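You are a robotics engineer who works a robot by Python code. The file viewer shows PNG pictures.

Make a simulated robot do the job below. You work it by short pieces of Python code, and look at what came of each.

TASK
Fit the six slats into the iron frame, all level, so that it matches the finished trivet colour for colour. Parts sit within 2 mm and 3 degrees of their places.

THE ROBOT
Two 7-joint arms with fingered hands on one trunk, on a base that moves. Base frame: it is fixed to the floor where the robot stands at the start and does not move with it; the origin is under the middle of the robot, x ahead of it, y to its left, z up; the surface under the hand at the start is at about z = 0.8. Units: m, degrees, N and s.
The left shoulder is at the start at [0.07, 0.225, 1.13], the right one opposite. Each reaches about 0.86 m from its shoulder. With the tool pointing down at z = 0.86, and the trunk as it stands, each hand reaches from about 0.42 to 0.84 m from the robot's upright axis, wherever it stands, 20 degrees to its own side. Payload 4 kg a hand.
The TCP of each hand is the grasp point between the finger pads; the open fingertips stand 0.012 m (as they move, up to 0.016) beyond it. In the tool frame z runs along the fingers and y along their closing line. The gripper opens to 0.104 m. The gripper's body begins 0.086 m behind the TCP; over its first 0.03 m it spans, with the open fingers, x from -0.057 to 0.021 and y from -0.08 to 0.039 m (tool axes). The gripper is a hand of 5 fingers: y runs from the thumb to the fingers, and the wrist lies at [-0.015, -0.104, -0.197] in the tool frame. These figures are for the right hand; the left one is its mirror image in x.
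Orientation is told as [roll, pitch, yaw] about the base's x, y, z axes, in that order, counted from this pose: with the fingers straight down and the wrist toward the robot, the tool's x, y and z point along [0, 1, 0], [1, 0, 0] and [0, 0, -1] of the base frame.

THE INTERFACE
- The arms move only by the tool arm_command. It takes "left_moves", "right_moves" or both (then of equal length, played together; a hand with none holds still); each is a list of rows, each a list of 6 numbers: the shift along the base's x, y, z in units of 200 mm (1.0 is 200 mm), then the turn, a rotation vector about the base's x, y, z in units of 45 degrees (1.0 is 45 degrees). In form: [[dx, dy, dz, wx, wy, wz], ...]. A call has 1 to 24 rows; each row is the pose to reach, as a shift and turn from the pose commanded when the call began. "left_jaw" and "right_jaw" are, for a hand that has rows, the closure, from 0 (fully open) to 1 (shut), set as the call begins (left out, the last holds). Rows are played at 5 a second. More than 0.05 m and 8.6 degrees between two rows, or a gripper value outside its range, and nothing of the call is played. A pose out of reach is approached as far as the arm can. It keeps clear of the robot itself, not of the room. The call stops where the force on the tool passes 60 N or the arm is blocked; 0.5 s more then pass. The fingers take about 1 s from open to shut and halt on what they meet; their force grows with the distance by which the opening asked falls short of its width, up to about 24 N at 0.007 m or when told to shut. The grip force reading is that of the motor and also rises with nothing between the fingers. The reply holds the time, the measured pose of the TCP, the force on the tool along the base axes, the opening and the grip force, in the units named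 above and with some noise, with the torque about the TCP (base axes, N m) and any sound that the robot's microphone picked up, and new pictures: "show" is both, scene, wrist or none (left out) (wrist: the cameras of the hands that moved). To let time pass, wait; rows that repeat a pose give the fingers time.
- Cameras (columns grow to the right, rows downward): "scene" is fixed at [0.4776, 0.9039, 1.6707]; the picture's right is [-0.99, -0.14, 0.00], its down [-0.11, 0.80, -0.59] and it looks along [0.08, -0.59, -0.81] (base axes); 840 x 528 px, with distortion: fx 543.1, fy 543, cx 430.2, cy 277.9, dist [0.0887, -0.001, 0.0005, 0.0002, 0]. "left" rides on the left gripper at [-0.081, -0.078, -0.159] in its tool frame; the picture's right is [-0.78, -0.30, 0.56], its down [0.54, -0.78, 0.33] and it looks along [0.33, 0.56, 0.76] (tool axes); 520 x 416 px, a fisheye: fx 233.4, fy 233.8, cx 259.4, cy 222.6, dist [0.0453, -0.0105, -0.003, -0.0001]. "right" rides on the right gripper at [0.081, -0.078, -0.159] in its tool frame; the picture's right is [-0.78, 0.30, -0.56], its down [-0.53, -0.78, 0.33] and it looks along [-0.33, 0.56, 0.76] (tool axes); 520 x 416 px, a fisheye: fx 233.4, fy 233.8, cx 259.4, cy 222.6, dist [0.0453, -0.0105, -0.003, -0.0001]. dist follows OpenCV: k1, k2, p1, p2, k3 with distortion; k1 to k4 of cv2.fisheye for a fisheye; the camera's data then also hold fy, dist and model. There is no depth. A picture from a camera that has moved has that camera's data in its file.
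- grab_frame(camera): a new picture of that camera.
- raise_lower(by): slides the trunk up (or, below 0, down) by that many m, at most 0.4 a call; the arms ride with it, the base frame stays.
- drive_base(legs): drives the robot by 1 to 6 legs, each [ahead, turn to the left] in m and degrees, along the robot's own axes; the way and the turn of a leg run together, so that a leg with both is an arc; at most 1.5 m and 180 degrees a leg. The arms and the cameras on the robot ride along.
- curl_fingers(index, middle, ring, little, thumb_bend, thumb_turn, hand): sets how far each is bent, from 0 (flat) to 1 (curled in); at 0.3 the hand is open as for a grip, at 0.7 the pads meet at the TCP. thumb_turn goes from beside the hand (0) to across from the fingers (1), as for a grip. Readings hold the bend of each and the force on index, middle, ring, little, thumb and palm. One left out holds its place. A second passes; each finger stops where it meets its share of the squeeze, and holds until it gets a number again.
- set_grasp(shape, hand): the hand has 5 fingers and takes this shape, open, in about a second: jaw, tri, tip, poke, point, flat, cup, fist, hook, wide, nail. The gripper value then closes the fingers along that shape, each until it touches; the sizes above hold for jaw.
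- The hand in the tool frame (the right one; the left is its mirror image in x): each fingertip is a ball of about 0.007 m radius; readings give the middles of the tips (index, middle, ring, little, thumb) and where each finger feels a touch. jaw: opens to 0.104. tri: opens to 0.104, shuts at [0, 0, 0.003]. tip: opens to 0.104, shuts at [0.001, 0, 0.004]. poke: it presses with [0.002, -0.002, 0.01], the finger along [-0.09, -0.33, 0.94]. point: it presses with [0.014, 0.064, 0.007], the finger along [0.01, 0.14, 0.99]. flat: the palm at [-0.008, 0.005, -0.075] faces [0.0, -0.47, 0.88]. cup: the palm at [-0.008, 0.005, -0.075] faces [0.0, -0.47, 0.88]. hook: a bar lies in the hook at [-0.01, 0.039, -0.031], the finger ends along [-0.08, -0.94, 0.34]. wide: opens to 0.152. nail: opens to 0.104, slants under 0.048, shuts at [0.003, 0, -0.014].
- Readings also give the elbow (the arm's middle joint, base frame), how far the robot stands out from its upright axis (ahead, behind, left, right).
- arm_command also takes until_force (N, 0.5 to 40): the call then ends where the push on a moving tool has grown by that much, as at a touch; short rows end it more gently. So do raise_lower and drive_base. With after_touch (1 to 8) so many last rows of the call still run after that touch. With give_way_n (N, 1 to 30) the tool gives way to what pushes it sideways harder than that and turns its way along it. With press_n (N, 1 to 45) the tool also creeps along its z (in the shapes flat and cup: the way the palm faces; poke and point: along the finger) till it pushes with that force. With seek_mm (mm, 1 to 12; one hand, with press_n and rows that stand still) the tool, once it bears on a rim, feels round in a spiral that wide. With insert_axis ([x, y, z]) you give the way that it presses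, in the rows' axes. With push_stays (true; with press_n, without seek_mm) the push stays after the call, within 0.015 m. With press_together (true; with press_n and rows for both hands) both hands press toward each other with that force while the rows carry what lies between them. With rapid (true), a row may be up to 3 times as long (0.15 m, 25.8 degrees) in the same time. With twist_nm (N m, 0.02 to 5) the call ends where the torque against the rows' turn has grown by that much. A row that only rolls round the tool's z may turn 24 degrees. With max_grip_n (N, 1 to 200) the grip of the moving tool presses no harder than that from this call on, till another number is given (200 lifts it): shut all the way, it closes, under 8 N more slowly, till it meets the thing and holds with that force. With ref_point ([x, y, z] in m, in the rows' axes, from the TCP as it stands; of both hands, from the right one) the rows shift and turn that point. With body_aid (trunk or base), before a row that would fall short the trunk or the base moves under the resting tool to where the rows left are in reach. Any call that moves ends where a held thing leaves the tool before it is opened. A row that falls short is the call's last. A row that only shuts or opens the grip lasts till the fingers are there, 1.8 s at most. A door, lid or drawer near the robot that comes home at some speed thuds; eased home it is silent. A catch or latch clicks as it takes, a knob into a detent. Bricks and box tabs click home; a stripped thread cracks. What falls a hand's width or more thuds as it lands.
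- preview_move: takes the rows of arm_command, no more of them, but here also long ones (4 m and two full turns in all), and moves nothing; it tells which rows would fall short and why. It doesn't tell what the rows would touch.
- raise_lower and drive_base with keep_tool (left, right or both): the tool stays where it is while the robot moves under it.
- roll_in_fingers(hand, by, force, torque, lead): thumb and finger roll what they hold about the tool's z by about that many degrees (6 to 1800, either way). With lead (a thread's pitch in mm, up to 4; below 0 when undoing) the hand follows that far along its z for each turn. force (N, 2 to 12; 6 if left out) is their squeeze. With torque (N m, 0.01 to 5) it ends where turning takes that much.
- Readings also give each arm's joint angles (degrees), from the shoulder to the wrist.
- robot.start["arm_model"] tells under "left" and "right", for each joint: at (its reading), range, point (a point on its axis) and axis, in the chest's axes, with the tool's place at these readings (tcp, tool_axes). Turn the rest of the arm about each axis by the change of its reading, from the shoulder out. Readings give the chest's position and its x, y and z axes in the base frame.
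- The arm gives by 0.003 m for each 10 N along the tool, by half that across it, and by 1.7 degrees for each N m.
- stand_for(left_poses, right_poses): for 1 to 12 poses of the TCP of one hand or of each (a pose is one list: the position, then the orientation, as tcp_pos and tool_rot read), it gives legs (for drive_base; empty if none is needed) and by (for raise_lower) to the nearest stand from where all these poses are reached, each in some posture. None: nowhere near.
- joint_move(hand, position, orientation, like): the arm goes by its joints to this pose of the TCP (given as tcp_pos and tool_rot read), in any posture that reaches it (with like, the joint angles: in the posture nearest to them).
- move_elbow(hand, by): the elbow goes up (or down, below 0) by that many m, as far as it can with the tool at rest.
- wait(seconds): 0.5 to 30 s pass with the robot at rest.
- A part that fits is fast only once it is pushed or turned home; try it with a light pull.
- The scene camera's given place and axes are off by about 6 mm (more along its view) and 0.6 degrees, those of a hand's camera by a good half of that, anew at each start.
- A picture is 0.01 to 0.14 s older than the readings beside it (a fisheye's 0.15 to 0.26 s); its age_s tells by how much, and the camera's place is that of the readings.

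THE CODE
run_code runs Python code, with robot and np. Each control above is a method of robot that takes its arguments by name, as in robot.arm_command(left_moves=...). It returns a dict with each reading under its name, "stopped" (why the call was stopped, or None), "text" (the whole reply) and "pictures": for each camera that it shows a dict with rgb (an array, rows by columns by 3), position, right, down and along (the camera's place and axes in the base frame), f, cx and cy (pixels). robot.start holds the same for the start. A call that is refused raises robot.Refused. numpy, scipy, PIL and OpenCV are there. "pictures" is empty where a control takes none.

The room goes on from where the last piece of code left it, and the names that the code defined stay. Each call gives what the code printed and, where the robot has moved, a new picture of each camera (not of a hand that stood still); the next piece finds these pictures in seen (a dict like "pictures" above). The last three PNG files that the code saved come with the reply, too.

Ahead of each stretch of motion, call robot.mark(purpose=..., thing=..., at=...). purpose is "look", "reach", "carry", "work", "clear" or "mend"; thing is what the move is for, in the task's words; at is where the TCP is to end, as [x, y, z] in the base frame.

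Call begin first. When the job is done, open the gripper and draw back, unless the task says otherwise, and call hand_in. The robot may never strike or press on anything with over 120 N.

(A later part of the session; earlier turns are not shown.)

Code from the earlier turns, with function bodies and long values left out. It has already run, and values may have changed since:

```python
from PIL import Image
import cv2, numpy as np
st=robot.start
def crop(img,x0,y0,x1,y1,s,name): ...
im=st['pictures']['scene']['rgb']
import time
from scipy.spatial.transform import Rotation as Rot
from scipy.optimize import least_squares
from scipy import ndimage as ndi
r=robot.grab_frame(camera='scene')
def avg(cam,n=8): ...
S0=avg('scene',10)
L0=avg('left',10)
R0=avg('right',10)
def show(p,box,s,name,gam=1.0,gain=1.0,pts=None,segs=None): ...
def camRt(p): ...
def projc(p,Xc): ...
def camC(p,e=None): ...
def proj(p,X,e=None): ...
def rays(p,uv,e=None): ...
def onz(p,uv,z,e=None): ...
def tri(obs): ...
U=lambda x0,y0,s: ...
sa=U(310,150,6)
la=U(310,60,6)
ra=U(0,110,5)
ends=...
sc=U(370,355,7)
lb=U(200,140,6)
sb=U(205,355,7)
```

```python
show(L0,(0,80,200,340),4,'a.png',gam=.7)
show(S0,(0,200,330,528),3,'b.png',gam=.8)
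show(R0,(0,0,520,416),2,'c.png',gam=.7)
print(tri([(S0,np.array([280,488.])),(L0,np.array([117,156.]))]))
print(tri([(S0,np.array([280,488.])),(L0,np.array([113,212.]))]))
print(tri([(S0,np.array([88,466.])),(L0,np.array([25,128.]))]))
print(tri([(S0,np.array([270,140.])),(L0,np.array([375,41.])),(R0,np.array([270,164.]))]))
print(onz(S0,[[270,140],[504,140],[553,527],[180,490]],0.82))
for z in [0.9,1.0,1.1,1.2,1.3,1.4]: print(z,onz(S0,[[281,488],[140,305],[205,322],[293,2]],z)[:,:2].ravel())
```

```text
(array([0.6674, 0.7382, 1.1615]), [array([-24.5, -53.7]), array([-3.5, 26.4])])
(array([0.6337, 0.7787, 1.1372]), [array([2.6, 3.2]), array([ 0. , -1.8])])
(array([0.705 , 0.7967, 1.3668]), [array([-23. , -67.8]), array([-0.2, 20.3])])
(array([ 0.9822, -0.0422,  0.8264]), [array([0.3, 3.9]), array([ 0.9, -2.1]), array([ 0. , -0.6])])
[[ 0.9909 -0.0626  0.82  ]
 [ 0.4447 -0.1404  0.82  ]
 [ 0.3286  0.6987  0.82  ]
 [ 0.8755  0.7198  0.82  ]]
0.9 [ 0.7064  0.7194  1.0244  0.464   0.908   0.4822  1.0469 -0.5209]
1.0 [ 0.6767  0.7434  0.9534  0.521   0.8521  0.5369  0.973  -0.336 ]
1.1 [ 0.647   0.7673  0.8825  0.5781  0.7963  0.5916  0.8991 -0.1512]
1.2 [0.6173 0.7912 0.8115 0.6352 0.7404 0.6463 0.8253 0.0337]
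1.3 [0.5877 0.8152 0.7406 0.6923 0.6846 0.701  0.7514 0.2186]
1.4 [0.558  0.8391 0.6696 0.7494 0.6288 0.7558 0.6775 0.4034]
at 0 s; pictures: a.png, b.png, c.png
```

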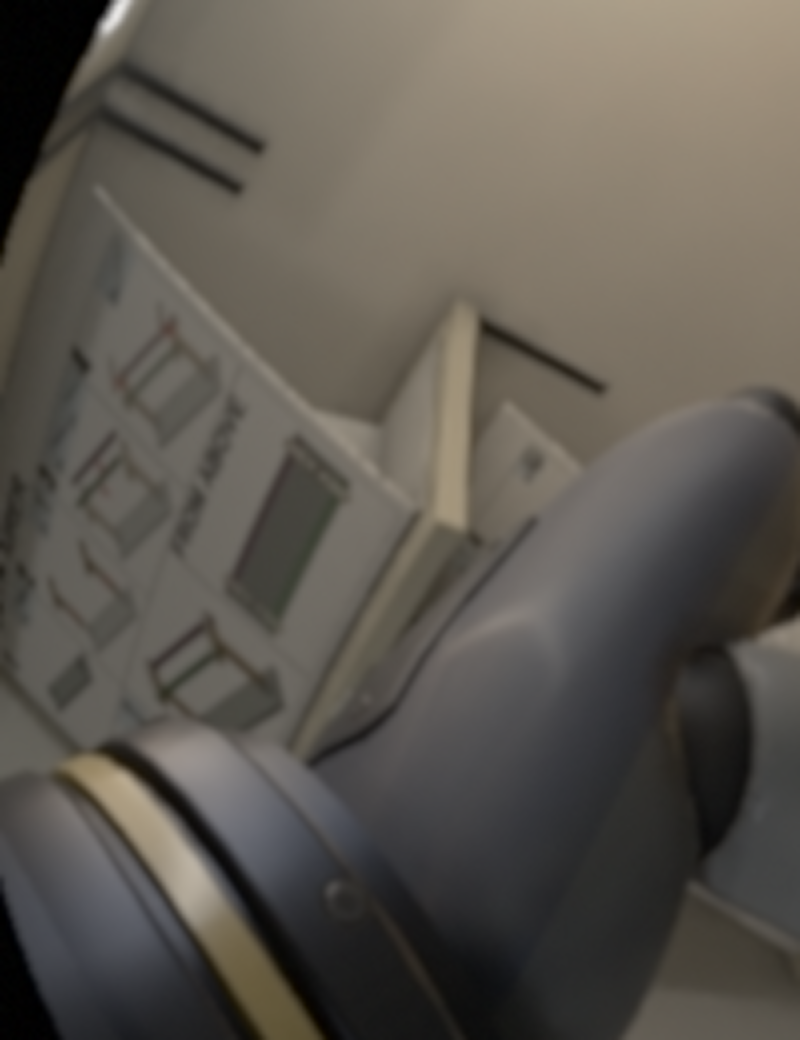

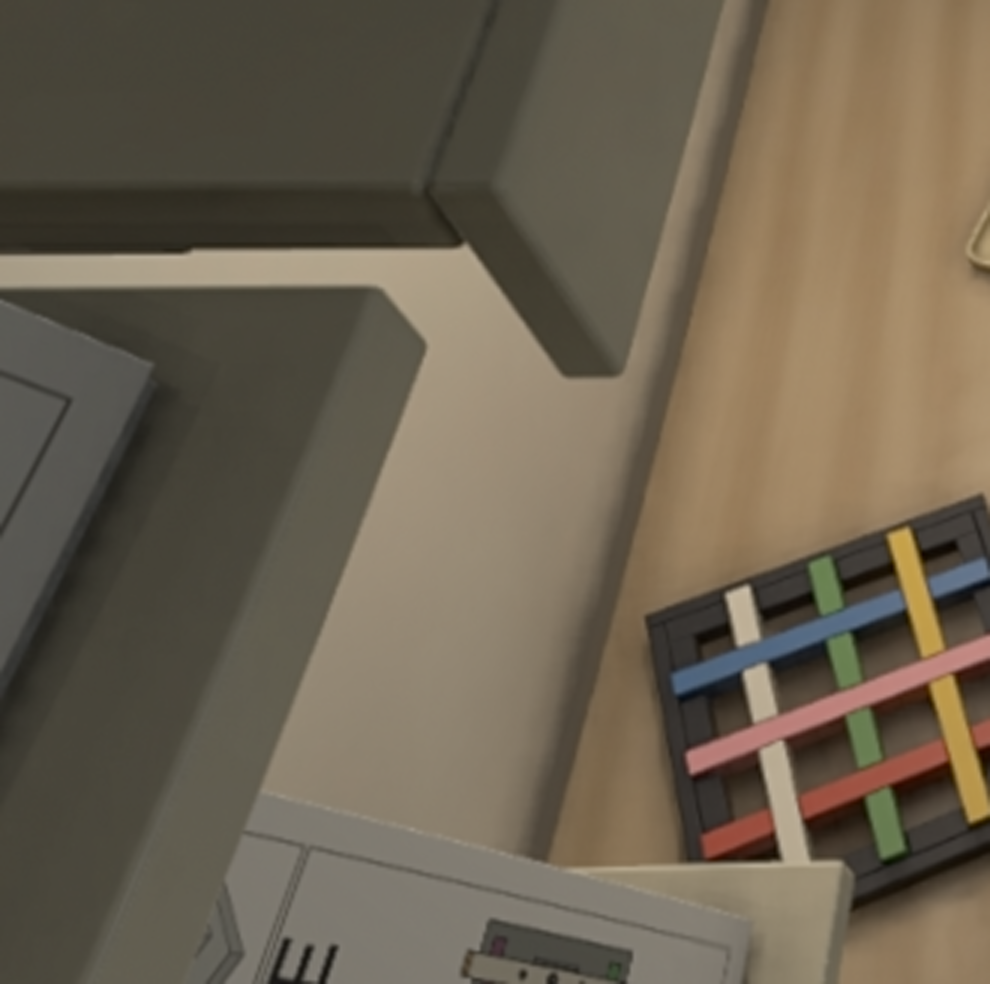

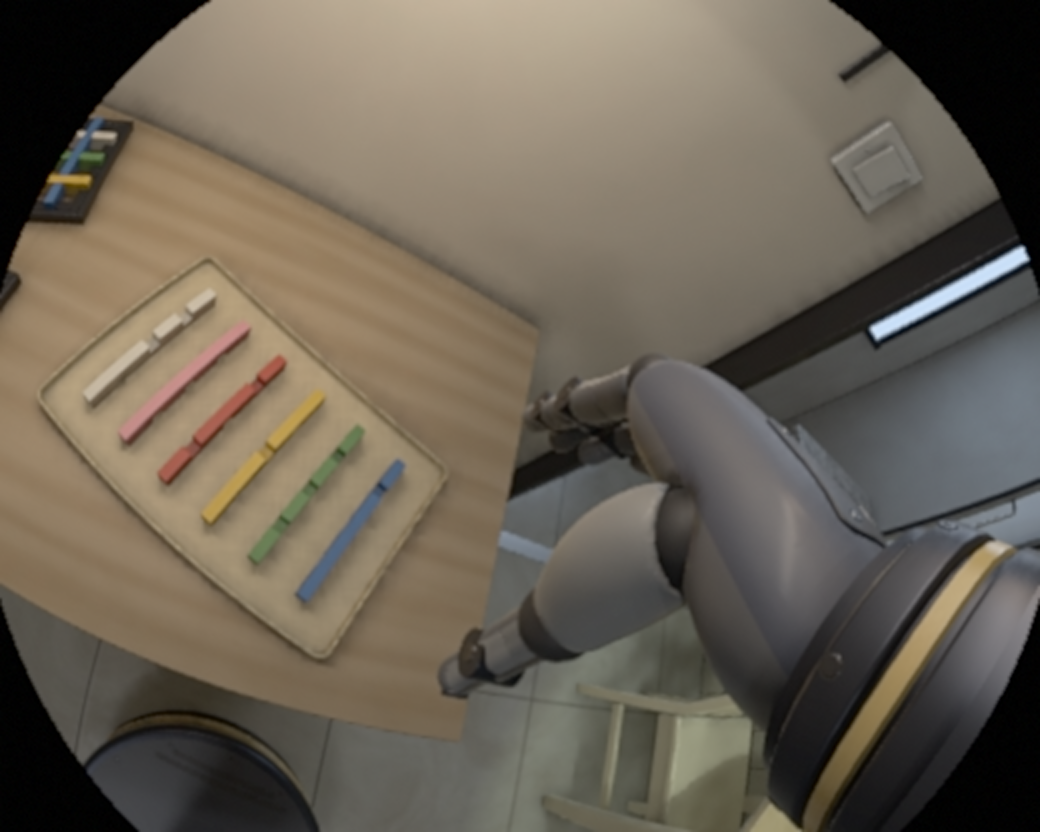

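```python
NOT={'blue':'bbt','green':'ttt','yellow':'btb','red':'tbt','pink':'bbb','white':'btt'}  # notches at local x=-P,0,+P
COL=list(NOT)
def Rz(a):
    c,s=np.cos(a),np.sin(a); return np.array([[c,-s,0],[s,c,0],[0,0,1.]])
def slat_geo(col,D):
    L,W,H,P,NW=D['L'],D['W'],D['H'],D['P'],D['NW']
    boxes=[];E=[]
    for lay,z0,z1,zo in (('t',H/2,H,H),('b',0,H/2,0)):
        xs=[-L/2]
        for k,c in enumerate(NOT[col]):
            if c==lay: xs+=[(k-1)*P-NW/2,(k-1)*P+NW/2]
        xs.append(L/2)
        for a,b in zip(xs[::2],xs[1::2]):
            boxes.append([[a,-W/2,z0],[b,W/2,z1]])
            for y in(-W/2,W/2): E.append([[a,y,zo],[b,y,zo],lay+'l'])
            for x in(a,b):
                E.append([[x,-W/2,zo],[x,W/2,zo],lay+'c'])
                for y in(-W/2,W/2): E.append([[x,y,z0],[x,y,z1],lay+'v'])
        for a,b in zip(xs[1:-1:2],xs[2:-1:2]):
            for y in(-W/2,W/2): E.append([[a,y,H/2],[b,y,H/2],lay+'n'])
    return np.array(boxes),np.array([e[:2] for e in E]),[e[2] for e in E]
def frame_geo(D):
    A,B,C,PW,FH,FZ,P=D['A'],D['B'],D['C'],D['PW'],D['FH'],D['FZ'],D['P']
    bx=[[[C,-A,0],[A,A,FH]],[[B,-C,0],[C,C,FZ]]];E=[[[A,-A,FH],[A,A,FH],'o'],[[A,-A,0],[A,A,0],'ob'],[[B,-B,0],[B,B,0],'ib']]
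    ys=[-B]
    for k in(-1,0,1): ys+=[k*P-PW/2,k*P+PW/2]
    ys.append(B)
    for i,(a,b) in enumerate(zip(ys[::2],ys[1::2])):
        bx.append([[B,a if i else -C,FZ],[C,b if i<3 else C,FH]]); E.append([[B,a,FH],[B,b,FH],'i'])
    for a,b in zip(ys[1:-1:2],ys[2:-1:2]):
        E+=[[[B,a,FH],[C,a,FH],'ps'],[[B,b,FH],[C,b,FH],'ps'],[[C,a,FH],[C,b,FH],'pe'],[[B,a,FZ],[B,b,FZ],'pf'],[[B,a,FZ],[B,a,FH],'pv'],[[B,b,FZ],[B,b,FH],'pv'],
            [[B,a,FZ],[C,a,FZ],'pb'],[[B,b,FZ],[C,b,FZ],'pb'],[[C,a,FZ],[C,b,FZ],'pb']]
    bx=np.array(bx);e=np.array([q[:2] for q in E]);tg=[q[2] for q in E]
    BX=[];EE=[]
    for k in range(4):
        M=np.round(Rz(k*np.pi/2)); b=bx@M.T; BX.append(np.stack([b.min(1),b.max(1)],1)); EE.append(e@M.T)
    return np.concatenate(BX),np.concatenate(EE),tg*4
def geo(kind,D): return frame_geo(D) if kind=='frame' else slat_geo(kind,D)
def blocked(o,X,boxes,Rm,t,eps=0.0004):
    ol=(o-t)@Rm; Xl=(X-t)@Rm; d=Xl-ol; n=np.linalg.norm(d,axis=1); d=d/n[:,None]; d[np.abs(d)<1e-9]=1e-9
    t0=(boxes[None,:,0]+2e-5-ol)/d[:,None]; t1=(boxes[None,:,1]-2e-5-ol)/d[:,None]
    a=np.minimum(t0,t1).max(2); b=np.maximum(t0,t1).min(2)
    return ((a<b)&(a<n[:,None]-eps)&(b>0)).any(1)
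def prep(p):
    if 'im' not in p:
        im=np.asarray(p['rgb'],np.float32)
        p['im']=[ndi.spline_filter(ndi.gaussian_filter(im[...,c],0.5),3) for c in range(3)]
    return p['im']
def samp(p,uv):
    return np.stack([ndi.map_coordinates(c,[uv[...,1],uv[...,0]],order=3,prefilter=False,mode='nearest') for c in prep(p)],-1)
def find_edges(p,uv,nn,k):
    s=np.arange(-k-.5,k+.51,.125); q=uv[:,None]+nn[:,None]*s[None,:,None]; tt=np.c_[-nn[:,1],nn[:,0]]
    v=(samp(p,q)*2+samp(p,q+tt[:,None]*.8)+samp(p,q-tt[:,None]*.8))/4
    g=np.linalg.norm(v[:,4:]-v[:,:-4],axis=2)*2; sc=s[2:-2]
    pk=(g[:,1:-1]>=g[:,:-2])&(g[:,1:-1]>g[:,2:])
    score=np.where(pk,g[:,1:-1]*np.exp(-.5*(sc[1:-1]/(k*.7))**2),0); i=score.argmax(1)+1; a=np.arange(len(uv))
    den=g[a,i-1]-2*g[a,i]+g[a,i+1]; off=sc[i]+.125*.5*(g[a,i-1]-g[a,i+1])/np.where(np.abs(den)<1e-9,-1e-9,den)
    return off,np.where(score.max(1)>0,g[a,i],0),v
def measure(p,e,objs,D,k,step=2.5,gmin=3.0,use=None,mask=None,skip=('bl','bc','ob','ib')):
    """objs: dict name->(kind,R,t). returns dict name->(edge idx, frac, uv target, normal, weight)"""
    Rm,o=camC(p,e); G={n:geo(v[0],D) for n,v in objs.items()}; out={}
    h,w=p['rgb'].shape[:2]
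    for n,(kind,Ro,to) in objs.items():
        if use is not None and n not in use: continue
        bx,E,tg=G[n]; Ew=E@Ro.T+to
        a=proj(p,Ew[:,0],e);b=proj(p,Ew[:,1],e);ln=np.linalg.norm(a-b,axis=1); I=[];F=[]
        for i in range(len(E)):
            if tg[i] in skip or ln[i]<4.5 or ln[i]>600: continue
            m=max(1,int((ln[i]-4.5)/step)+1); f=.5+(np.arange(m)-(m-1)/2)*step/ln[i]; I+=[i]*m;F+=list(f)
        if not I: continue
        I=np.array(I);F=np.array(F); X=Ew[I,0]+(Ew[I,1]-Ew[I,0])*F[:,None]
        ok=np.ones(len(X),bool)
        for n2,(k2,R2,t2) in objs.items(): ok&=~blocked(o,X,G[n2][0],R2,t2)
        uv=proj(p,X,e); d=Ew[I,1]-Ew[I,0]; t_=proj(p,X+d*1e-3,e)-uv; t_/=np.linalg.norm(t_,axis=1,keepdims=True); nn=np.c_[-t_[:,1],t_[:,0]]
        ok&=(uv[:,0]>5)&(uv[:,0]<w-6)&(uv[:,1]>5)&(uv[:,1]<h-6)
        if p['model']=='fisheye': ok&=np.hypot(uv[:,0]-p['cx'],uv[:,1]-p['cy'])<250
        mk=mask if mask is not None else p.get('mask')
        if mk is not None: ok&=~mk[np.clip(np.round(uv[:,1]).astype(int),0,h-1),np.clip(np.round(uv[:,0]).astype(int),0,w-1)]
        if ok.sum()==0: continue
        I,F,uv,nn=I[ok],F[ok],uv[ok],nn[ok]
        off,g,v=find_edges(p,uv,nn,k); ok=g>gmin
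        if ok.sum(): out[n]=(I[ok],F[ok],(uv+nn*off[:,None])[ok],nn[ok],np.minimum(g[ok]/10,1))
    return out
def resid(p,e,objs,D,M,G=None):
    r=[]
    for n,(I,F,uv,nn,w) in M.items():
        kind,Ro,to=objs[n]; E=(G[kind] if G else geo(kind,D))[1]
        X=(E[I,0]+(E[I,1]-E[I,0])*F[:,None])@Ro.T+to
        r.append(((proj(p,X,e)-uv)*nn).sum(1)*w)
    return np.concatenate(r) if r else np.zeros(0)
def overlay(p,e,objs,D,box,s,name,gam=.7,M=None,skip=('ob','ib')):
    Rm,o=camC(p,e); G={n:geo(v[0],D) for n,v in objs.items()}; segs=[]
    for n,(kind,Ro,to) in objs.items():
        bx,E,tg=G[n]; Ew=E@Ro.T+to
        for i in range(len(E)):
            if tg[i] in skip: continue
            m=max(3,int(np.linalg.norm(Ew[i,1]-Ew[i,0])/.003)); X=Ew[i,0]+(Ew[i,1]-Ew[i,0])*np.linspace(.01,.99,m)[:,None]
            ok=np.ones(m,bool)
            for n2,(k2,R2,t2) in objs.items(): ok&=~blocked(o,X,G[n2][0],R2,t2)
            uv=proj(p,X,e); segs+=[uv[j:j+2] for j in range(m-1) if ok[j] and ok[j+1]]
    show(p,box,s,name,gam=gam,segs=segs,pts=None if M is None else np.concatenate([m[2] for m in M.values()]))
D=dict(L=.160,W=.012,H=.016,P=.042,NW=.0135,A=.092,B=.069,C=.081,PW=.0135,FH=.010,FZ=.004)
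# coarse bundle on hand-picked points
fr=[(sc(100,113),lb(570,366)),(sc(865,99),lb(856,706)),(sc(946,897),lb(466,1018)),(sc(74,907),lb(262,655))]
sp=[(sb(70,355),lb(238,128)),(sb(858,66),lb(492,214)),(sb(1092,785),lb(282,560))]
cams=[S0,L0,R0]
def f0(x):
    es=x[:18].reshape(3,6); zs,zf,L,A=x[18:22]; sl=x[22:40].reshape(6,3); f=x[40:43]; s=x[43:46]; r=[]
    for c,q in zip(COL,sl):
        for sg,o in zip((1,-1),ends[c]):
            X=np.array([q[0],q[1],zs])+Rz(q[2])@[sg*L/2,0,0]
            for p,e,uv in zip(cams,es,o): r+=list((proj(p,X,e)[0]-uv)/.6)
    for q,PP in((f,fr),(s,sp)):
        for sg,o in zip([(1,-1),(-1,-1),(-1,1),(1,1)],PP):
            X=np.array([q[0],q[1],zf])+Rz(q[2])@[sg[0]*A,sg[1]*A,0]
            for p,e,uv in zip(cams,es,o): r+=list((proj(p,X,e)[0]-uv)/.8)
    r+=list(es[0]/SIG_S)+list(es[1]/SIG_H)+list(es[2]/SIG_H)
    return np.array(r)
SIG_S=np.array([.004,.004,.008,.007,.007,.007]); SIG_H=np.array([.002,.002,.004,.004,.004,.004])
x0=np.r_[np.zeros(18),.842,.83,.16,.092,np.array([[.595+.009*i,.057+.051*i,-.155] for i in range(6)]).ravel(),.505,.575,.17,.74,.63,.53]
so=least_squares(f0,x0,x_scale=.001); x=so.x
print(x[:18].reshape(3,6),x[18:22],x[22:40].reshape(6,3),x[40:],np.sqrt(np.mean(so.fun**2)))
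xc=x.copy()
```

```text
[[ 0.0003  0.0019  0.0036 -0.0077 -0.0064 -0.0133]
 [ 0.0003  0.0002  0.0004 -0.0022  0.0011  0.0029]
 [ 0.0006 -0.0004 -0.0016 -0.0024  0.0015  0.0029]] [0.8293 0.8173 0.1657 0.0932] [[ 0.6033  0.052  -0.1557]
 [ 0.6117  0.105  -0.157 ]
 [ 0.6203  0.1574 -0.1508]
 [ 0.6291  0.2099 -0.1557]
 [ 0.6379  0.2625 -0.1544]
 [ 0.6463  0.3155 -0.1549]] [0.508  0.5778 0.1745 0.7468 0.6327 0.547 ] 0.5204412158369259
at 0 s; pictures: none, as the robot has not moved
```

```python
PAR={}; PRI={}
def addp(n,v,s,mu=None):
    v=np.atleast_1d(np.array(v,float)); PAR[n]=v.copy(); PRI[n]=((v.copy() if mu is None else np.atleast_1d(np.array(mu,float))),np.ones(len(v))*s)
addp('e_scene',xc[:6],SIG_S,np.zeros(6)); addp('e_left',xc[6:12],SIG_H,np.zeros(6)); addp('e_right',xc[12:18],SIG_H,np.zeros(6))
DK=['L','W','H','P','NW','A','B','C','PW','FH','FZ']
addp('D',[.1657,.012,.016,.043,.0138,.0932,.071,.083,.0138,.010,.004],.004)
addp('ztray',.8133,.02); addp('ztab',.8075,.02)
for i,c in enumerate(COL): addp('tray_'+c,xc[22+3*i:25+3*i],[.02,.02,.1])
addp('frame',xc[40:43],[.02,.02,.1]); addp('sample',xc[43:46],[.02,.02,.1]); addp('dzs',0,.003)
# places in the frame's axes: (u,v in pitches, yaw of the slat's own x)
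PLACE={'green':(0,0,-90),'white':(1,0,-90),'yellow':(-1,0,-90),'blue':(0,-1,180),'pink':(0,0,0),'red':(0,1,0)}
def getD(Q): return dict(zip(DK,Q['D']))
def framepose(Q,n='frame'):
    f=Q[n]; return Rz(f[2]),np.array([f[0],f[1],Q['ztab'][0]])
def placepose(Q,c,n='frame'):
    Dd=getD(Q); Rf,tf=framepose(Q,n); u,v,a=PLACE[c]
    return Rf@Rz(np.radians(a)),tf+Rf@np.array([u*Dd['P'],v*Dd['P'],Dd['FZ']+Q['dzs'][0]])
def traypose(Q,c):
    f=Q['tray_'+c]; return Rz(f[2]),np.array([f[0],f[1],Q['ztray'][0]])
def objects(Q,V):
    o={}; fn=V.get('fn','frame')
    o['frame']=('frame',)+framepose(Q,fn)
    if V.get('sample'):
        o['sample']=('frame',)+framepose(Q,'sample')
        for c in COL: o['s_'+c]=(c,)+placepose(Q,c,'sample')
    for c,s in V['state'].items():
        if s=='tray': o[c]=(c,)+traypose(Q,c)
        elif s=='placed':
            Ro,to=placepose(Q,c,fn)
            if 'pl_'+c in Q:
                d=Q['pl_'+c]; to=to+Ro@d[:3]; Ro=Ro@Rot.from_rotvec(d[3:]).as_matrix()
            o[c]=(c,Ro,to)
        elif s.startswith('h'):
            d=Q[s]; Rt,tt=V['tool']; o[c]=(c,Rt@Rot.from_rotvec(d[3:]).as_matrix()@HB[s],tt+Rt@d[:3])
    return o
HB={}
def viewe(Q,V):
    e=Q['e_'+V['cam']]
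    return e+Q[V['j']] if 'j' in V else e
def bundle(views,free,ks=(3,2,1.5),sig=.35,verbose=True):
    for k in ks:
        Dd=getD(PAR)
        for V in views: V['M']=measure(V['p'],viewe(PAR,V),objects(PAR,V),Dd,k,use=V.get('use'))
        idx=np.cumsum([0]+[len(PAR[n]) for n in free]); 
        def unpack(x):
            Q=dict(PAR)
            for i,n in enumerate(free): Q[n]=x[idx[i]:idx[i+1]]
            return Q
        G0={kk:geo(kk,Dd) for kk in COL+['frame']}
        def fr_(x):
            Q=unpack(x); Dq=getD(Q); G=G0 if np.array_equal(Q['D'],PAR['D']) else {kk:geo(kk,Dq) for kk in COL+['frame']}
            r=np.concatenate([resid(V['p'],viewe(Q,V),objects(Q,V),Dq,V['M'],G) for V in views])/sig
            r=np.sign(r)*np.sqrt(np.log1p(r**2))*.6
            return np.r_[r,np.concatenate([(Q[n]-PRI[n][0])/PRI[n][1] for n in free])]
        so=least_squares(fr_,np.concatenate([PAR[n] for n in free]),x_scale=.001,max_nfev=15,method='trf')
        PAR.update(unpack(so.x.copy()))
    sd=np.sqrt(np.diag(np.linalg.inv(so.jac.T@so.jac)))
    if verbose:
        for i,n in enumerate(free):
            if not n.startswith('j'): print(n,np.round(PAR[n]*1000,2),'+-',np.round(sd[idx[i]:idx[i+1]]*1000,2))
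        for V in views:
            r=resid(V['p'],viewe(PAR,V),objects(PAR,V),getD(PAR),V['M']); print(V.get('name',V['cam']),len(r),'med',np.round(np.median(np.abs(r)),2), np.round(PAR[V['j']]*1000,2) if 'j' in V else '')
ST0={c:'tray' for c in COL}
m=np.zeros((528,840),bool); m[484:,:287]=True; S0['mask']=m
m=np.zeros((416,520),np.uint8); cv2.fillPoly(m,[np.array([[0,190],[200,175],[225,184],[250,198],[260,212],[245,228],[225,232],[215,260],[265,310],[290,315],[300,345],[0,416]])],1); L0['mask']=m>0
V0=[dict(cam='scene',p=S0,state=ST0,sample=True),dict(cam='left',p=L0,state=ST0,sample=True),dict(cam='right',p=R0,state=ST0,use=COL)]
base_free=['e_scene','e_left','e_right','D','ztray','ztab','frame','sample','dzs']+['tray_'+c for c in COL]
t0=time.time(); bundle(V0,base_free,ks=(2,1.5,1.2,1.2)); print(time.time()-t0)
def ov(V,box,s,name,gam=.7,pts=False): overlay(V['p'],viewe(PAR,V),objects(PAR,V),getD(PAR),box,s,name,gam,V.get('M') if pts else None)
ov(V0[0],(340,165,480,305),8,'a.png'); ov(V0[0],(370,355,520,500),7,'b.png',.55); ov(V0[0],(205,355,375,510),7,'c.png',.55)
```

```text
e_scene [  1.25  -0.72   9.09  -8.61  -7.43 -16.14] +- [2.58 2.48 4.41 1.62 2.11 2.22]
e_left [-0.09  1.65  3.84  1.85  3.78  1.39] +- [1.63 1.66 2.18 2.16 1.79 2.34]
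e_right [ 1.71 -0.84 -1.83 -0.76  1.84  2.57] +- [1.76 1.64 2.5  3.   3.14 2.76]
D [166.22  12.04  20.01  43.53  12.21  92.45  71.22  84.39  13.91  13.36   0.76] +- [1.09 0.1  0.84 0.28 0.41 0.58 0.45 0.56 0.3  2.81 2.82]
ztray [810.43] +- [3.76]
ztab [810.53] +- [4.49]
frame [508.52 576.78 173.19] +- [2.01 2.23 2.8 ]
sample [743.98 631.48 545.96] +- [2.95 2.63 2.74]
dzs [1.44] +- [1.]
tray_blue [ 605.1    51.58 -156.57] +- [2.53 2.35 4.  ]
tray_green [ 613.6   104.3  -156.86] +- [2.48 2.12 3.92]
tray_yellow [ 622.07  157.23 -155.94] +- [2.52 1.92 3.51]
tray_red [ 630.23  210.09 -155.78] +- [2.51 1.77 3.77]
tray_pink [ 638.97  263.02 -156.21] +- [2.57 1.69 3.56]
tray_white [ 646.8   315.83 -156.62] +- [2.54 1.66 3.65]
scene 1470 med 0.12 
left 554 med 0.15 
right 377 med 0.11 
41.160932540893555
at 0 s; pictures: a.png, b.png, c.png
```

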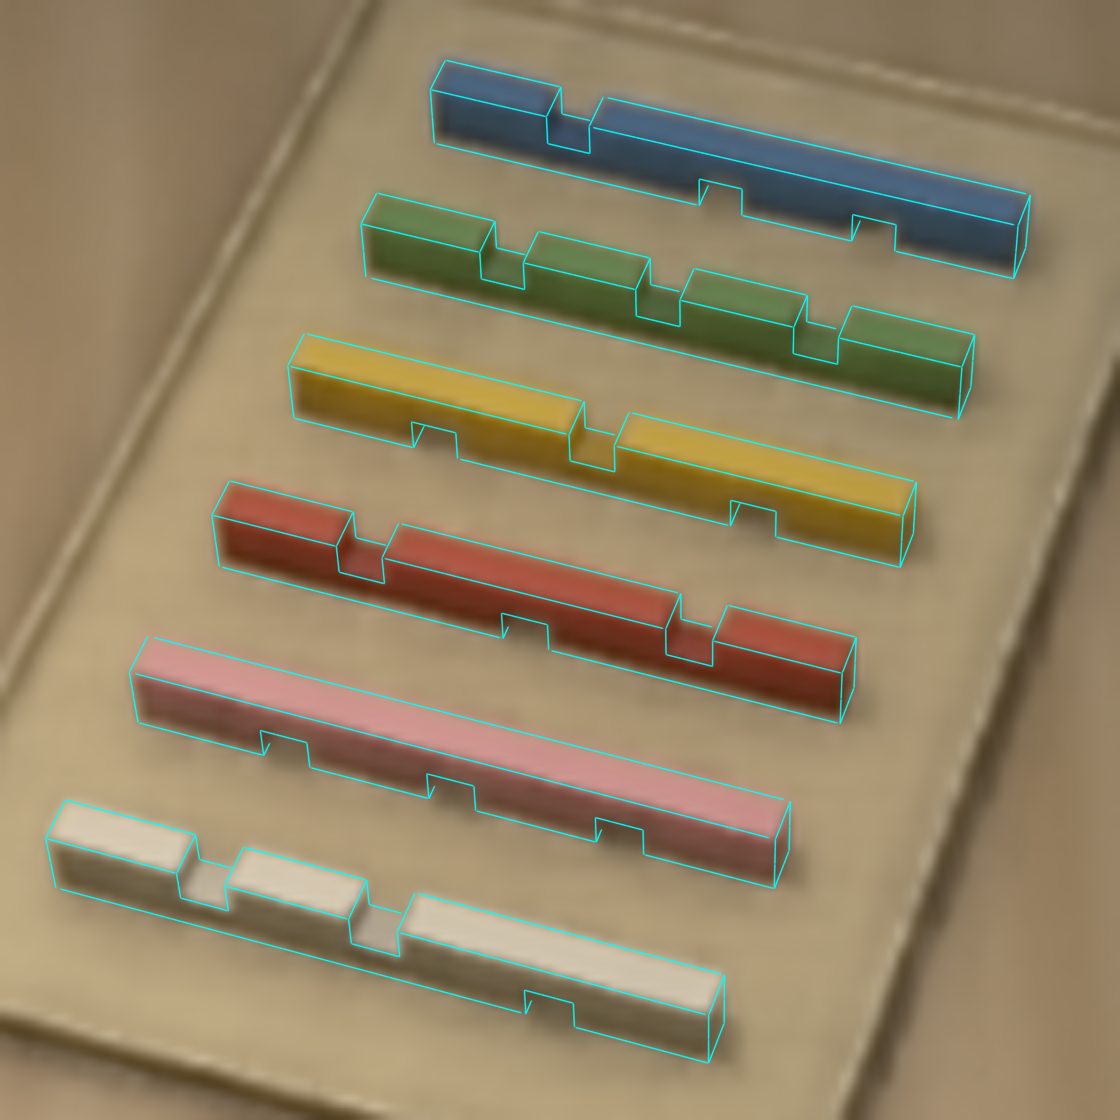

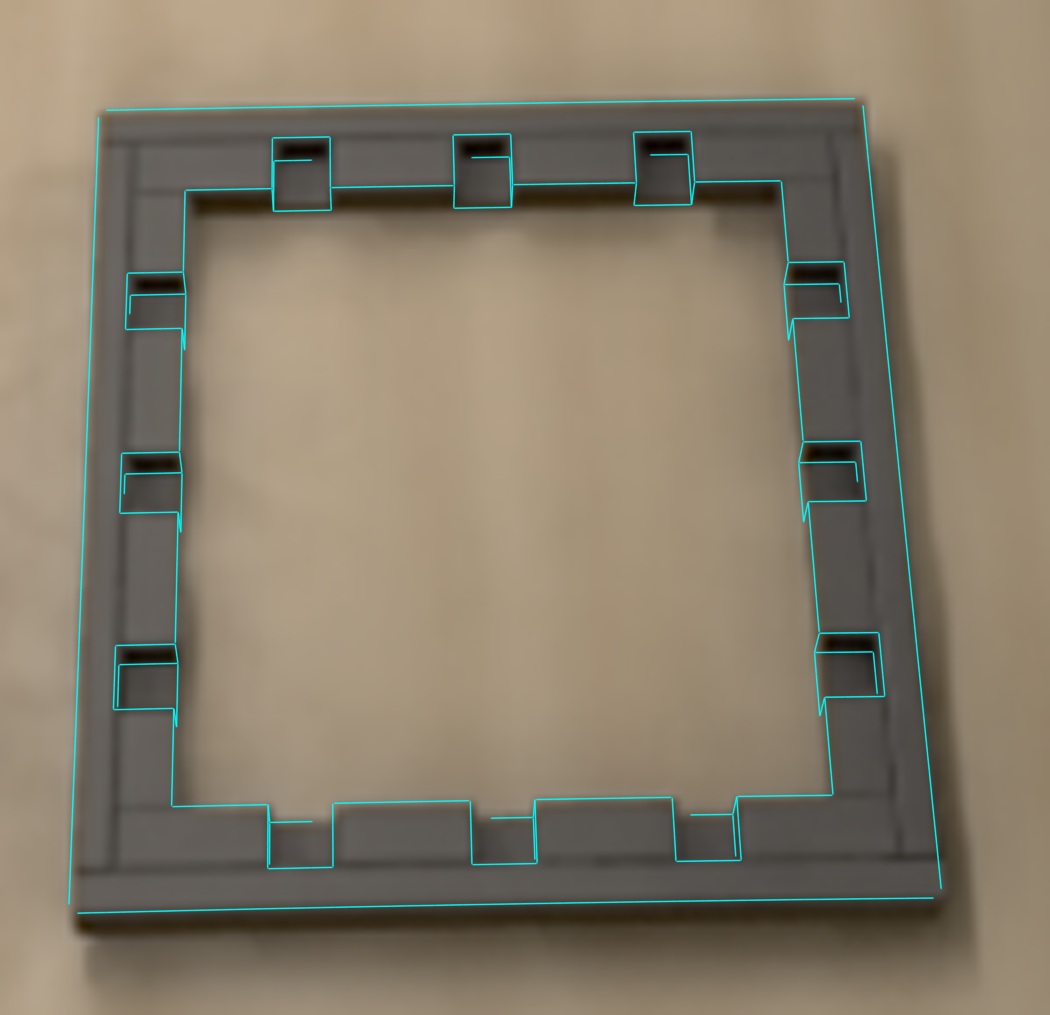

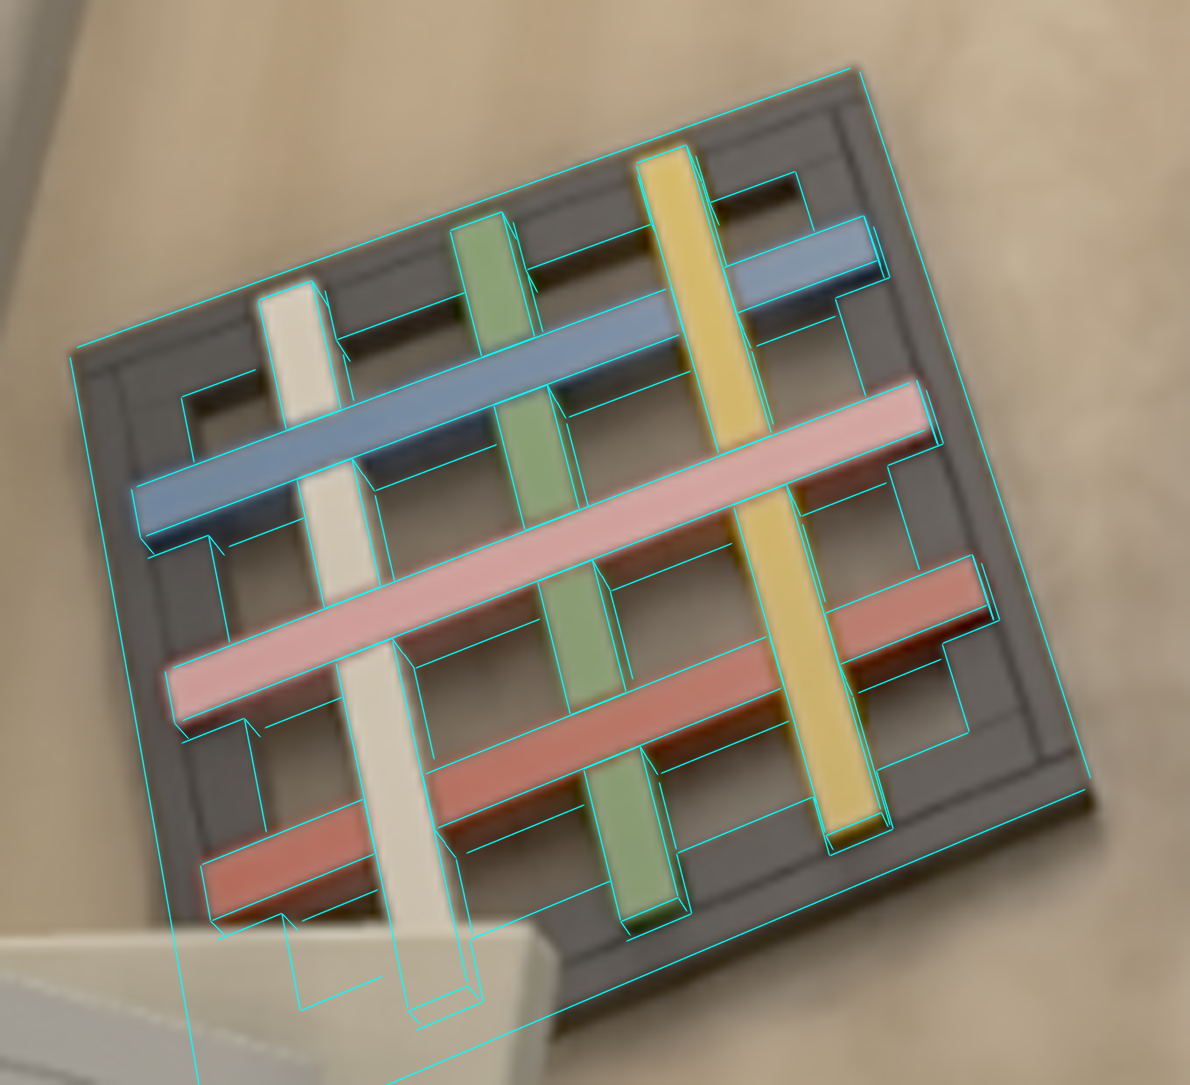

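```python
RB=np.array([[0,1,0],[1,0,0],[0,0,-1.]])
def Rrpy(rpy): return Rot.from_euler('xyz',rpy,degrees=True).as_matrix()@RB
def rpyR(Rm): return Rot.from_matrix(Rm@RB.T).as_euler('xyz',degrees=True)
CMD={'left':(np.array(st['left_tcp_pos']),Rrpy([0,0,0])),'right':(np.array(st['right_tcp_pos']),Rrpy([0,0,0]))}
def row(h,pos,Rm):
    p0,R0_=CMD[h]
    return [float(v) for v in np.r_[(np.array(pos)-p0)/.2,np.degrees(Rot.from_matrix(Rm@R0_.T).as_rotvec())/45]]
RPARK=np.array([.42,-.32,1.10])
def prev(seq,park=True):
    L=[row('left',s[:3],Rrpy([0,0,s[3]])) for s in seq]
    kw=dict(left_moves=L)
    if park: kw['right_moves']=[row('right',RPARK,Rrpy([0,0,0]))]*len(L)
    try: r=robot.preview_move(**kw); print(r['text'])
    except robot.Refused as e: print('REF',e)
def pickpos(c,psi,off=.0218):
    Ro,to=traypose(PAR,c); return np.r_[(to+Rrpy([0,0,psi])[:,0]*off)[:2],.828]
def placepos(c,psi,off=.0218):
    Ro,to=placepose(PAR,c); return np.r_[(to+Rrpy([0,0,psi])[:,0]*off)[:2],.83]
up=np.array([0,0,.07])
for c,a,b in [('green',81,10),('green',-99,10),('red',81,100),('red',-99,-80),('white',81,10),('blue',81,-80),('blue',-99,100),('yellow',81,10),('pink',81,100)]:
    p=pickpos(c,a); q=placepos(c,b); print('==',c,a,b,p,q)
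    prev([[.43,.45,1.05,a/4],[*(p+up),a],[*p,a],[*(p+up),a],[*((p+q)/2+up),(a+b)/2],[*(q+up),b],[*q,b]])
```

```text
== green 81 10 [0.5921 0.1077 0.828 ] [0.5047 0.5982 0.83  ]
left hand would fall short: row 2, 3, 4, 5 (row 2: joint 1, 2 at its end (1 is at the shoulder); short by 0.128 m and 19.0 degrees; another posture of the arm reaches the last pose; with body_aid the robot looks for a place from which the rows are in reach)
left fingertips at the last pose, as now bent (base frame): [[0.563, 0.602, 0.827], [0.561, 0.619, 0.826], [0.559, 0.636, 0.83], [0.554, 0.65, 0.849], [0.447, 0.588, 0.828]]
right fingertips at the last pose, as now bent (base frame): [[0.478, -0.314, 1.097], [0.479, -0.331, 1.096], [0.479, -0.348, 1.1], [0.477, -0.363, 1.119], [0.361, -0.32, 1.098]]
== green -99 10 [0.6351 0.1009 0.828 ] [0.5047 0.5982 0.83  ]
every row is in reach
left fingertips at the last pose, as now bent (base frame): [[0.563, 0.602, 0.827], [0.561, 0.619, 0.826], [0.559, 0.636, 0.83], [0.554, 0.65, 0.849], [0.447, 0.588, 0.828]]
right fingertips at the last pose, as now bent (base frame): [[0.478, -0.314, 1.097], [0.479, -0.331, 1.096], [0.479, -0.348, 1.1], [0.477, -0.363, 1.119], [0.361, -0.32, 1.098]]
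== red 81 100 [0.6087 0.2135 0.828 ] [0.4795 0.6159 0.83  ]
left hand would fall short: row 2, 3, 4, 5 (row 2: joint 1, 2 at its end (1 is at the shoulder); short by 0.065 m and 12.0 degrees; another posture of the arm reaches the last pose; with body_aid the robot looks for a place from which the rows are in reach)
left fingertips at the last pose, as now bent (base frame): [[0.476, 0.674, 0.827], [0.459, 0.672, 0.826], [0.442, 0.67, 0.83], [0.427, 0.665, 0.849], [0.49, 0.558, 0.828]]
right fingertips at the last pose, as now bent (base frame): [[0.478, -0.314, 1.097], [0.479, -0.331, 1.096], [0.479, -0.348, 1.1], [0.477, -0.363, 1.119], [0.361, -0.32, 1.098]]
== red -99 -80 [0.6518 0.2067 0.828 ] [0.5225 0.6234 0.83  ]
left hand would fall short: row 2, 3, 4, 5, 6, 7 (row 2: joint 1, 5 at its end (1 is at the shoulder); short by 0.067 m and 13.0 degrees; no clear posture reaches the last pose from here; it does with the base 0.2 m ahead and 0.0 to the left; it does with the tool turned by [25.0, -17.0, 0.0] degrees about the base axes; with body_aid the robot looks for a place from which the rows are in reach)
left fingertips at the last pose, as now bent (base frame): [[0.527, 0.565, 0.827], [0.544, 0.567, 0.826], [0.561, 0.569, 0.83], [0.575, 0.575, 0.849], [0.513, 0.682, 0.828]]
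right fingertips at the last pose, as now bent (base frame): [[0.478, -0.314, 1.097], [0.479, -0.331, 1.096], [0.479, -0.348, 1.1], [0.477, -0.363, 1.119], [0.361, -0.32, 1.098]]
== white 81 10 [0.6253 0.3192 0.828 ] [0.5476 0.6057 0.83  ]
left hand would fall short: row 2, 3, 4 (row 2: joint 1, 2 at its end (1 is at the shoulder); short by 0.022 m and 4.0 degrees; another posture of the arm reaches the last pose; with body_aid the robot looks for a place from which the rows are in reach)
left fingertips at the last pose, as now bent (base frame): [[0.606, 0.61, 0.827], [0.604, 0.627, 0.826], [0.602, 0.644, 0.83], [0.597, 0.658, 0.849], [0.49, 0.596, 0.828]]
right fingertips at the last pose, as now bent (base frame): [[0.478, -0.314, 1.097], [0.479, -0.331, 1.096], [0.479, -0.348, 1.1], [0.477, -0.363, 1.119], [0.361, -0.32, 1.098]]
== blue 81 -80 [0.5836 0.055  0.828 ] [0.5375 0.5377 0.83  ]
left hand would fall short: row 2, 3, 4, 5, 6, 7 (row 2: joint 1, 2 at its end (1 is at the shoulder); short by 0.165 m and 22.0 degrees; another posture of the arm reaches the last pose; with body_aid the robot looks for a place from which the rows are in reach)
left fingertips at the last pose, as now bent (base frame): [[0.542, 0.48, 0.827], [0.559, 0.482, 0.826], [0.576, 0.483, 0.83], [0.59, 0.489, 0.849], [0.528, 0.596, 0.828]]
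right fingertips at the last pose, as now bent (base frame): [[0.478, -0.314, 1.097], [0.479, -0.331, 1.096], [0.479, -0.348, 1.1], [0.477, -0.363, 1.119], [0.361, -0.32, 1.098]]
== blue -99 100 [0.6266 0.0482 0.828 ] [0.4945 0.5301 0.83  ]
every row is in reach
left fingertips at the last pose, as now bent (base frame): [[0.491, 0.588, 0.827], [0.474, 0.586, 0.826], [0.457, 0.584, 0.83], [0.442, 0.579, 0.849], [0.505, 0.472, 0.828]]
right fingertips at the last pose, as now bent (base frame): [[0.478, -0.314, 1.097], [0.479, -0.331, 1.096], [0.479, -0.348, 1.1], [0.477, -0.363, 1.119], [0.361, -0.32, 1.098]]
== yellow 81 10 [0.6005 0.1606 0.828 ] [0.4619 0.5907 0.83  ]
left hand would fall short: row 2, 3, 4, 5 (row 2: joint 1, 2 at its end (1 is at the shoulder); short by 0.094 m and 16.0 degrees; another posture of the arm reaches the last pose; with body_aid the robot looks for a place from which the rows are in reach)
left fingertips at the last pose, as now bent (base frame): [[0.52, 0.595, 0.827], [0.518, 0.612, 0.826], [0.516, 0.629, 0.83], [0.511, 0.643, 0.849], [0.404, 0.581, 0.828]]
right fingertips at the last pose, as now bent (base frame): [[0.478, -0.314, 1.097], [0.479, -0.331, 1.096], [0.479, -0.348, 1.1], [0.477, -0.363, 1.119], [0.361, -0.32, 1.098]]
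== pink 81 100 [0.6174 0.2664 0.828 ] [0.487 0.573 0.83 ]
left hand would fall short: row 2, 3, 4, 5 (row 2: joint 1, 2 at its end (1 is at the shoulder); short by 0.041 m and 8.0 degrees; another posture of the arm reaches the last pose; with body_aid the robot looks for a place from which the rows are in reach)
left fingertips at the last pose, as now bent (base frame): [[0.483, 0.631, 0.827], [0.466, 0.629, 0.826], [0.449, 0.627, 0.83], [0.435, 0.622, 0.849], [0.497, 0.515, 0.828]]
right fingertips at the last pose, as now bent (base frame): [[0.478, -0.314, 1.097], [0.479, -0.331, 1.096], [0.479, -0.348, 1.1], [0.477, -0.363, 1.119], [0.361, -0.32, 1.098]]
at 0 s; pictures: scene
```

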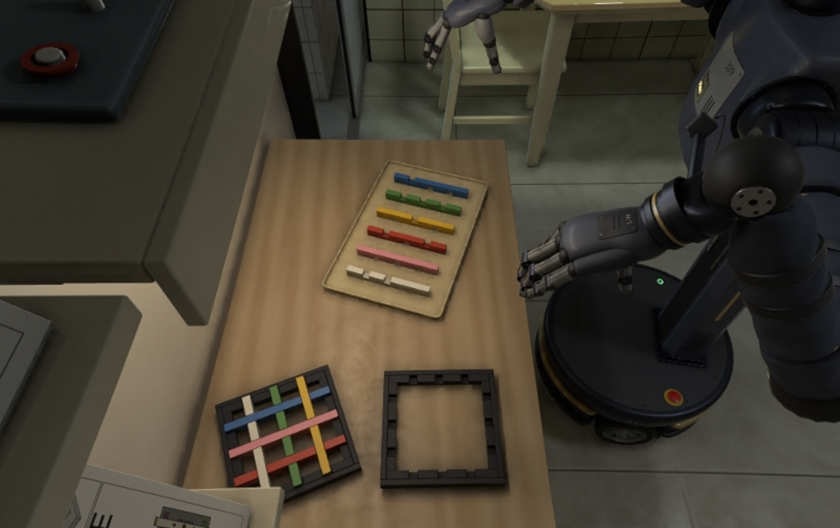

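```python
AM=st['arm_model']
def rodr(a,t):
    K=np.array([[0,-a[2],a[1]],[a[2],0,-a[0]],[-a[1],a[0],0]]); return np.eye(3)+np.sin(t)*K+(1-np.cos(t))*K@K
ARM={h:dict(at=np.array(AM[h]['at']),rg=np.array(AM[h]['range']),pt=np.array(AM[h]['point']),ax=np.array(AM[h]['axis'])/np.linalg.norm(AM[h]['axis'],axis=1,keepdims=True),tcp=np.array(AM[h]['tcp']),R=np.array(AM[h]['tool_axes']).T) for h in('left','right')}
def fk(h,q,full=False):
    A=ARM[h]; Rm=np.eye(3);t=np.zeros(3);P=[];X=[]
    for i in range(7):
        P.append(Rm@A['pt'][i]+t);X.append(Rm@A['ax'][i])
        Ri=rodr(A['ax'][i],np.radians(q[i]-A['at'][i])); t=t+Rm@(A['pt'][i]-Ri@A['pt'][i]); Rm=Rm@Ri
    p=Rm@A['tcp']+t; Rt=Rm@A['R']
    return (p,Rt,np.array(P),np.array(X)) if full else (p,Rt)
def ik(h,p,Rt,q0,it=60,mid=True):
    A=ARM[h]; q=np.array(q0,float); lo,hi=A['rg'].T
    for i in range(it):
        pp,RR,P,X=fk(h,q,True); e=np.r_[p-pp,Rot.from_matrix(Rt@RR.T).as_rotvec()*.25]
        J=np.r_[np.cross(X,pp-P).T,X.T*.25]; Ji=J.T@np.linalg.inv(J@J.T+1e-4*np.eye(6)); dq=Ji@e
        if mid and i<it-10:
            g=np.exp(-(q-lo)/15)-np.exp(-(hi-q)/15); dq+=(np.eye(7)-Ji@J)@g*.25
        dq*=min(1,.3/np.abs(dq).max()); q=np.clip(q+np.degrees(dq),lo,hi)
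    pp,RR,P,X=fk(h,q,True); err=np.linalg.norm(np.r_[p-pp,Rot.from_matrix(Rt@RR.T).as_rotvec()*.25])
    return q,err,np.minimum(q-lo,hi-q).min(),P
def tochest(stand,p,Rt):
    M=Rz(np.radians(stand[2])); return M.T@(np.array(p)-[stand[0],stand[1],1.1296+stand[3]]),M.T@Rt
rng=np.random.default_rng(0)
def best(h,stand,p,psi,n=6):
    pc,Rc=tochest(stand,p,Rrpy([0,0,psi])); out=[]
    for q0 in [ARM[h]['at'],[40,20,0,70,0,0,0],[60,40,-60,80,-90,80,-60],[60,40,60,80,90,-80,60],[60,40,-60,80,90,-80,0],[60,40,60,80,-90,80,0]][:n]:
        q,e,m,P=ik(h,pc,Rc,q0,40)
        if e<.002: out.append((round(m),np.round(q).astype(int).tolist(),np.round(P[3],2).tolist()))
    return sorted(out,reverse=True)
for h,stand in [('left',(0,0,0,0)),('left',(.1,0,0,0)),('right',(.05,.45,8,0))]:
    print('=====',h,stand)
    for nm,p,psi in [('pick blue',pickpos('blue',-99),-99),('pick blue',pickpos('blue',81),81),('pick white',pickpos('white',-99),-99),('pick white',pickpos('white',81),81),
      ('pl white',placepos('white',10),10),('pl yellow',placepos('yellow',10),10),('pl red',placepos('red',-80),-80),('pl red',placepos('red',100),100),('pl blue',placepos('blue',-80),-80),('pl blue',placepos('blue',100),100)]:
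        o=best(h,stand,p,psi); print(nm,psi,o[:1],o[-1:])
for z in (0,.15,.3,.45): print(z,onz(L0,[[256,360],[318,330],[372,405],[455,320],[510,248]],z)[:,:2].ravel())
print(onz(S0,[[538,350],[620,445],[733,370]],.1))
```

```text
===== left (0, 0, 0, 0)
pick blue -99 [(37, [72, 14, -69, 47, -78, 77, 107], [0.38, 0.29, -0.09])] [(26, [62, 8, -40, 47, -106, 89, 106], [0.37, 0.26, -0.14])]
pick blue 81 [(17, [93, -1, -116, 64, -97, 98, -34], [0.4, 0.2, 0.01])] [(12, [89, 1, -109, 64, 76, -103, 145], [0.4, 0.21, -0.01])]
pick white -99 [] []
pick white 81 [(23, [90, 34, -109, 74, -116, 92, -54], [0.36, 0.39, -0.01])] [(1, [49, 20, -32, 74, 0, -114, 90], [0.32, 0.33, -0.19])]
pl white 10 [(70, [45, 77, -52, 72, 81, -44, 4], [0.14, 0.54, -0.05])] [(13, [27, 40, 24, 72, -145, 80, 159], [0.2, 0.44, -0.21])]
pl yellow 10 [(52, [36, 95, -59, 92, 85, -31, 14], [0.07, 0.56, 0.02])] [(5, [45, 95, -66, 92, -96, 32, -167], [0.07, 0.56, 0.01])]
pl red -80 [] []
pl red 100 [(25, [74, 73, -88, 81, -127, 90, -67], [0.18, 0.53, -0.03])] [(10, [110, 10, 137, 81, 1, 24, -104], [0.38, 0.3, 0.1])]
pl blue -80 [(23, [83, 53, -110, 25, -34, 90, 66], [0.28, 0.48, -0.03])] [(11, [62, 47, -22, 25, 75, -104, -109], [0.28, 0.46, -0.09])]
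pl blue 100 [(19, [83, 67, -98, 89, -123, 96, -55], [0.21, 0.52, -0.02])] [(5, [43, 61, -42, 89, 35, -110, 111], [0.2, 0.51, -0.12])]
===== left (0.1, 0, 0, 0)
pick blue -99 [(53, [78, 32, -90, 83, 111, -59, -57], [0.36, 0.38, -0.06])] [(28, [51, 22, -46, 83, -100, 87, 126], [0.32, 0.33, -0.19])]
pick blue 81 [(19, [100, 2, -120, 90, -89, 96, -14], [0.4, 0.22, 0.05])] [(6, [97, 4, -117, 90, 88, -99, 166], [0.4, 0.23, 0.03])]
pick white -99 [(35, [90, 47, -112, 61, -40, 73, 80], [0.31, 0.45, -0.01])] [(17, [55, 41, -40, 61, 93, -98, -88], [0.29, 0.43, -0.13])]
pick white 81 [(19, [95, 45, -115, 101, -115, 96, -40], [0.32, 0.44, 0.01])] [(9, [29, -13, 10, 101, -55, -106, 49], [0.24, 0.16, -0.27])]
pl white 10 [(50, [36, 97, -61, 91, 91, -28, 8], [0.06, 0.55, 0.03])] [(0, [45, 97, -69, 91, -91, 30, -172], [0.06, 0.55, 0.02])]
pl yellow 10 [(38, [-28, 47, 49, 105, 61, -73, -8], [-0.02, 0.48, -0.19])] [(2, [42, 111, -77, 105, -89, 17, -170], [0.01, 0.54, 0.08])]
pl red -80 [(22, [79, 71, -101, 36, -42, 93, 59], [0.19, 0.53, -0.03])] [(8, [46, 64, -22, 36, 92, -107, -114], [0.19, 0.52, -0.09])]
pl red 100 [(26, [55, 90, -73, 102, -128, 89, -62], [0.09, 0.55, -0.01])] [(15, [-10, 75, 5, 102, 40, -100, 108], [0.07, 0.54, -0.08])]
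pl blue -80 [(36, [86, 78, -106, 64, -44, 79, 75], [0.15, 0.54, -0.01])] [(18, [27, 68, -16, 64, 104, -97, -95], [0.15, 0.53, -0.11])]
pl blue 100 [(16, [66, 83, -83, 111, -127, 99, -50], [0.13, 0.55, -0.02])] [(5, [120, 1, 142, 111, -33, 9, -67], [0.36, 0.25, 0.15])]
===== right (0.05, 0.45, 8, 0)
pick blue -99 [(17, [91, 57, -110, 86, -113, 98, -42], [0.26, -0.49, -0.0])] [(1, [58, 56, -62, 86, 44, -114, 126], [0.24, -0.49, -0.1])]
pick blue 81 [(39, [42, 74, -47, 76, 116, -76, -82], [0.15, -0.54, -0.07])] [(25, [24, 62, -12, 76, 98, -90, -77], [0.15, -0.51, -0.14])]
pick white -99 [(16, [94, 17, -119, 66, -91, 99, -27], [0.39, -0.3, 0.01])] [(11, [91, 19, -112, 66, 83, -104, 153], [0.39, -0.31, -0.0])]
pick white 81 [(55, [66, 52, -74, 89, 101, -59, -46], [0.27, -0.47, -0.08])] [(27, [38, 34, -24, 89, -107, 88, 133], [0.26, -0.4, -0.21])]
pl white 10 [(28, [88, 5, -106, 96, -132, 77, -81], [0.4, -0.23, -0.02])] [(15, [39, -5, -53, 96, -1, -100, 51], [0.29, -0.18, -0.25])]
pl yellow 10 [(25, [92, 2, -110, 111, -131, 84, -65], [0.4, -0.22, 0.0])] [(7, [24, -9, -53, 111, -15, -108, 46], [0.21, -0.16, -0.29])]
pl red -80 [] []
pl red 100 [(38, [65, 15, -77, 93, 78, -62, -20], [0.37, -0.29, -0.13])] [(21, [45, 5, -51, 93, -120, 84, 151], [0.31, -0.24, -0.22])]
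pl blue -80 [(13, [96, -10, -118, 71, -83, 101, -14], [0.39, -0.15, 0.02])] [(6, [95, -10, -116, 71, 95, -102, 166], [0.39, -0.15, 0.02])]
pl blue 100 [(42, [66, 29, -78, 102, 85, -60, -26], [0.34, -0.37, -0.12])] [(25, [42, 17, -46, 102, -113, 86, 147], [0.29, -0.31, -0.23])]
0 [ 0.3515  1.3325  0.3863  0.873  -0.1156  0.7506  0.0975  0.2041  0.2209 -0.247 ]
0.15 [ 0.3437  1.2251  0.3743  0.8192 -0.069   0.7111  0.1192  0.2282  0.2282 -0.1703]
0.3 [ 0.3358  1.1177  0.3624  0.7653 -0.0225  0.6715  0.141   0.2524  0.2356 -0.0935]
0.45 [ 0.3279  1.0103  0.3505  0.7115  0.0241  0.6319  0.1627  0.2765  0.2429 -0.0168]
[[ 0.2475  0.0018  0.1   ]
 [ 0.0114  0.2786  0.1   ]
 [-0.347  -0.0152  0.1   ]]
at 0 s; pictures: none, as the robot has not moved
```

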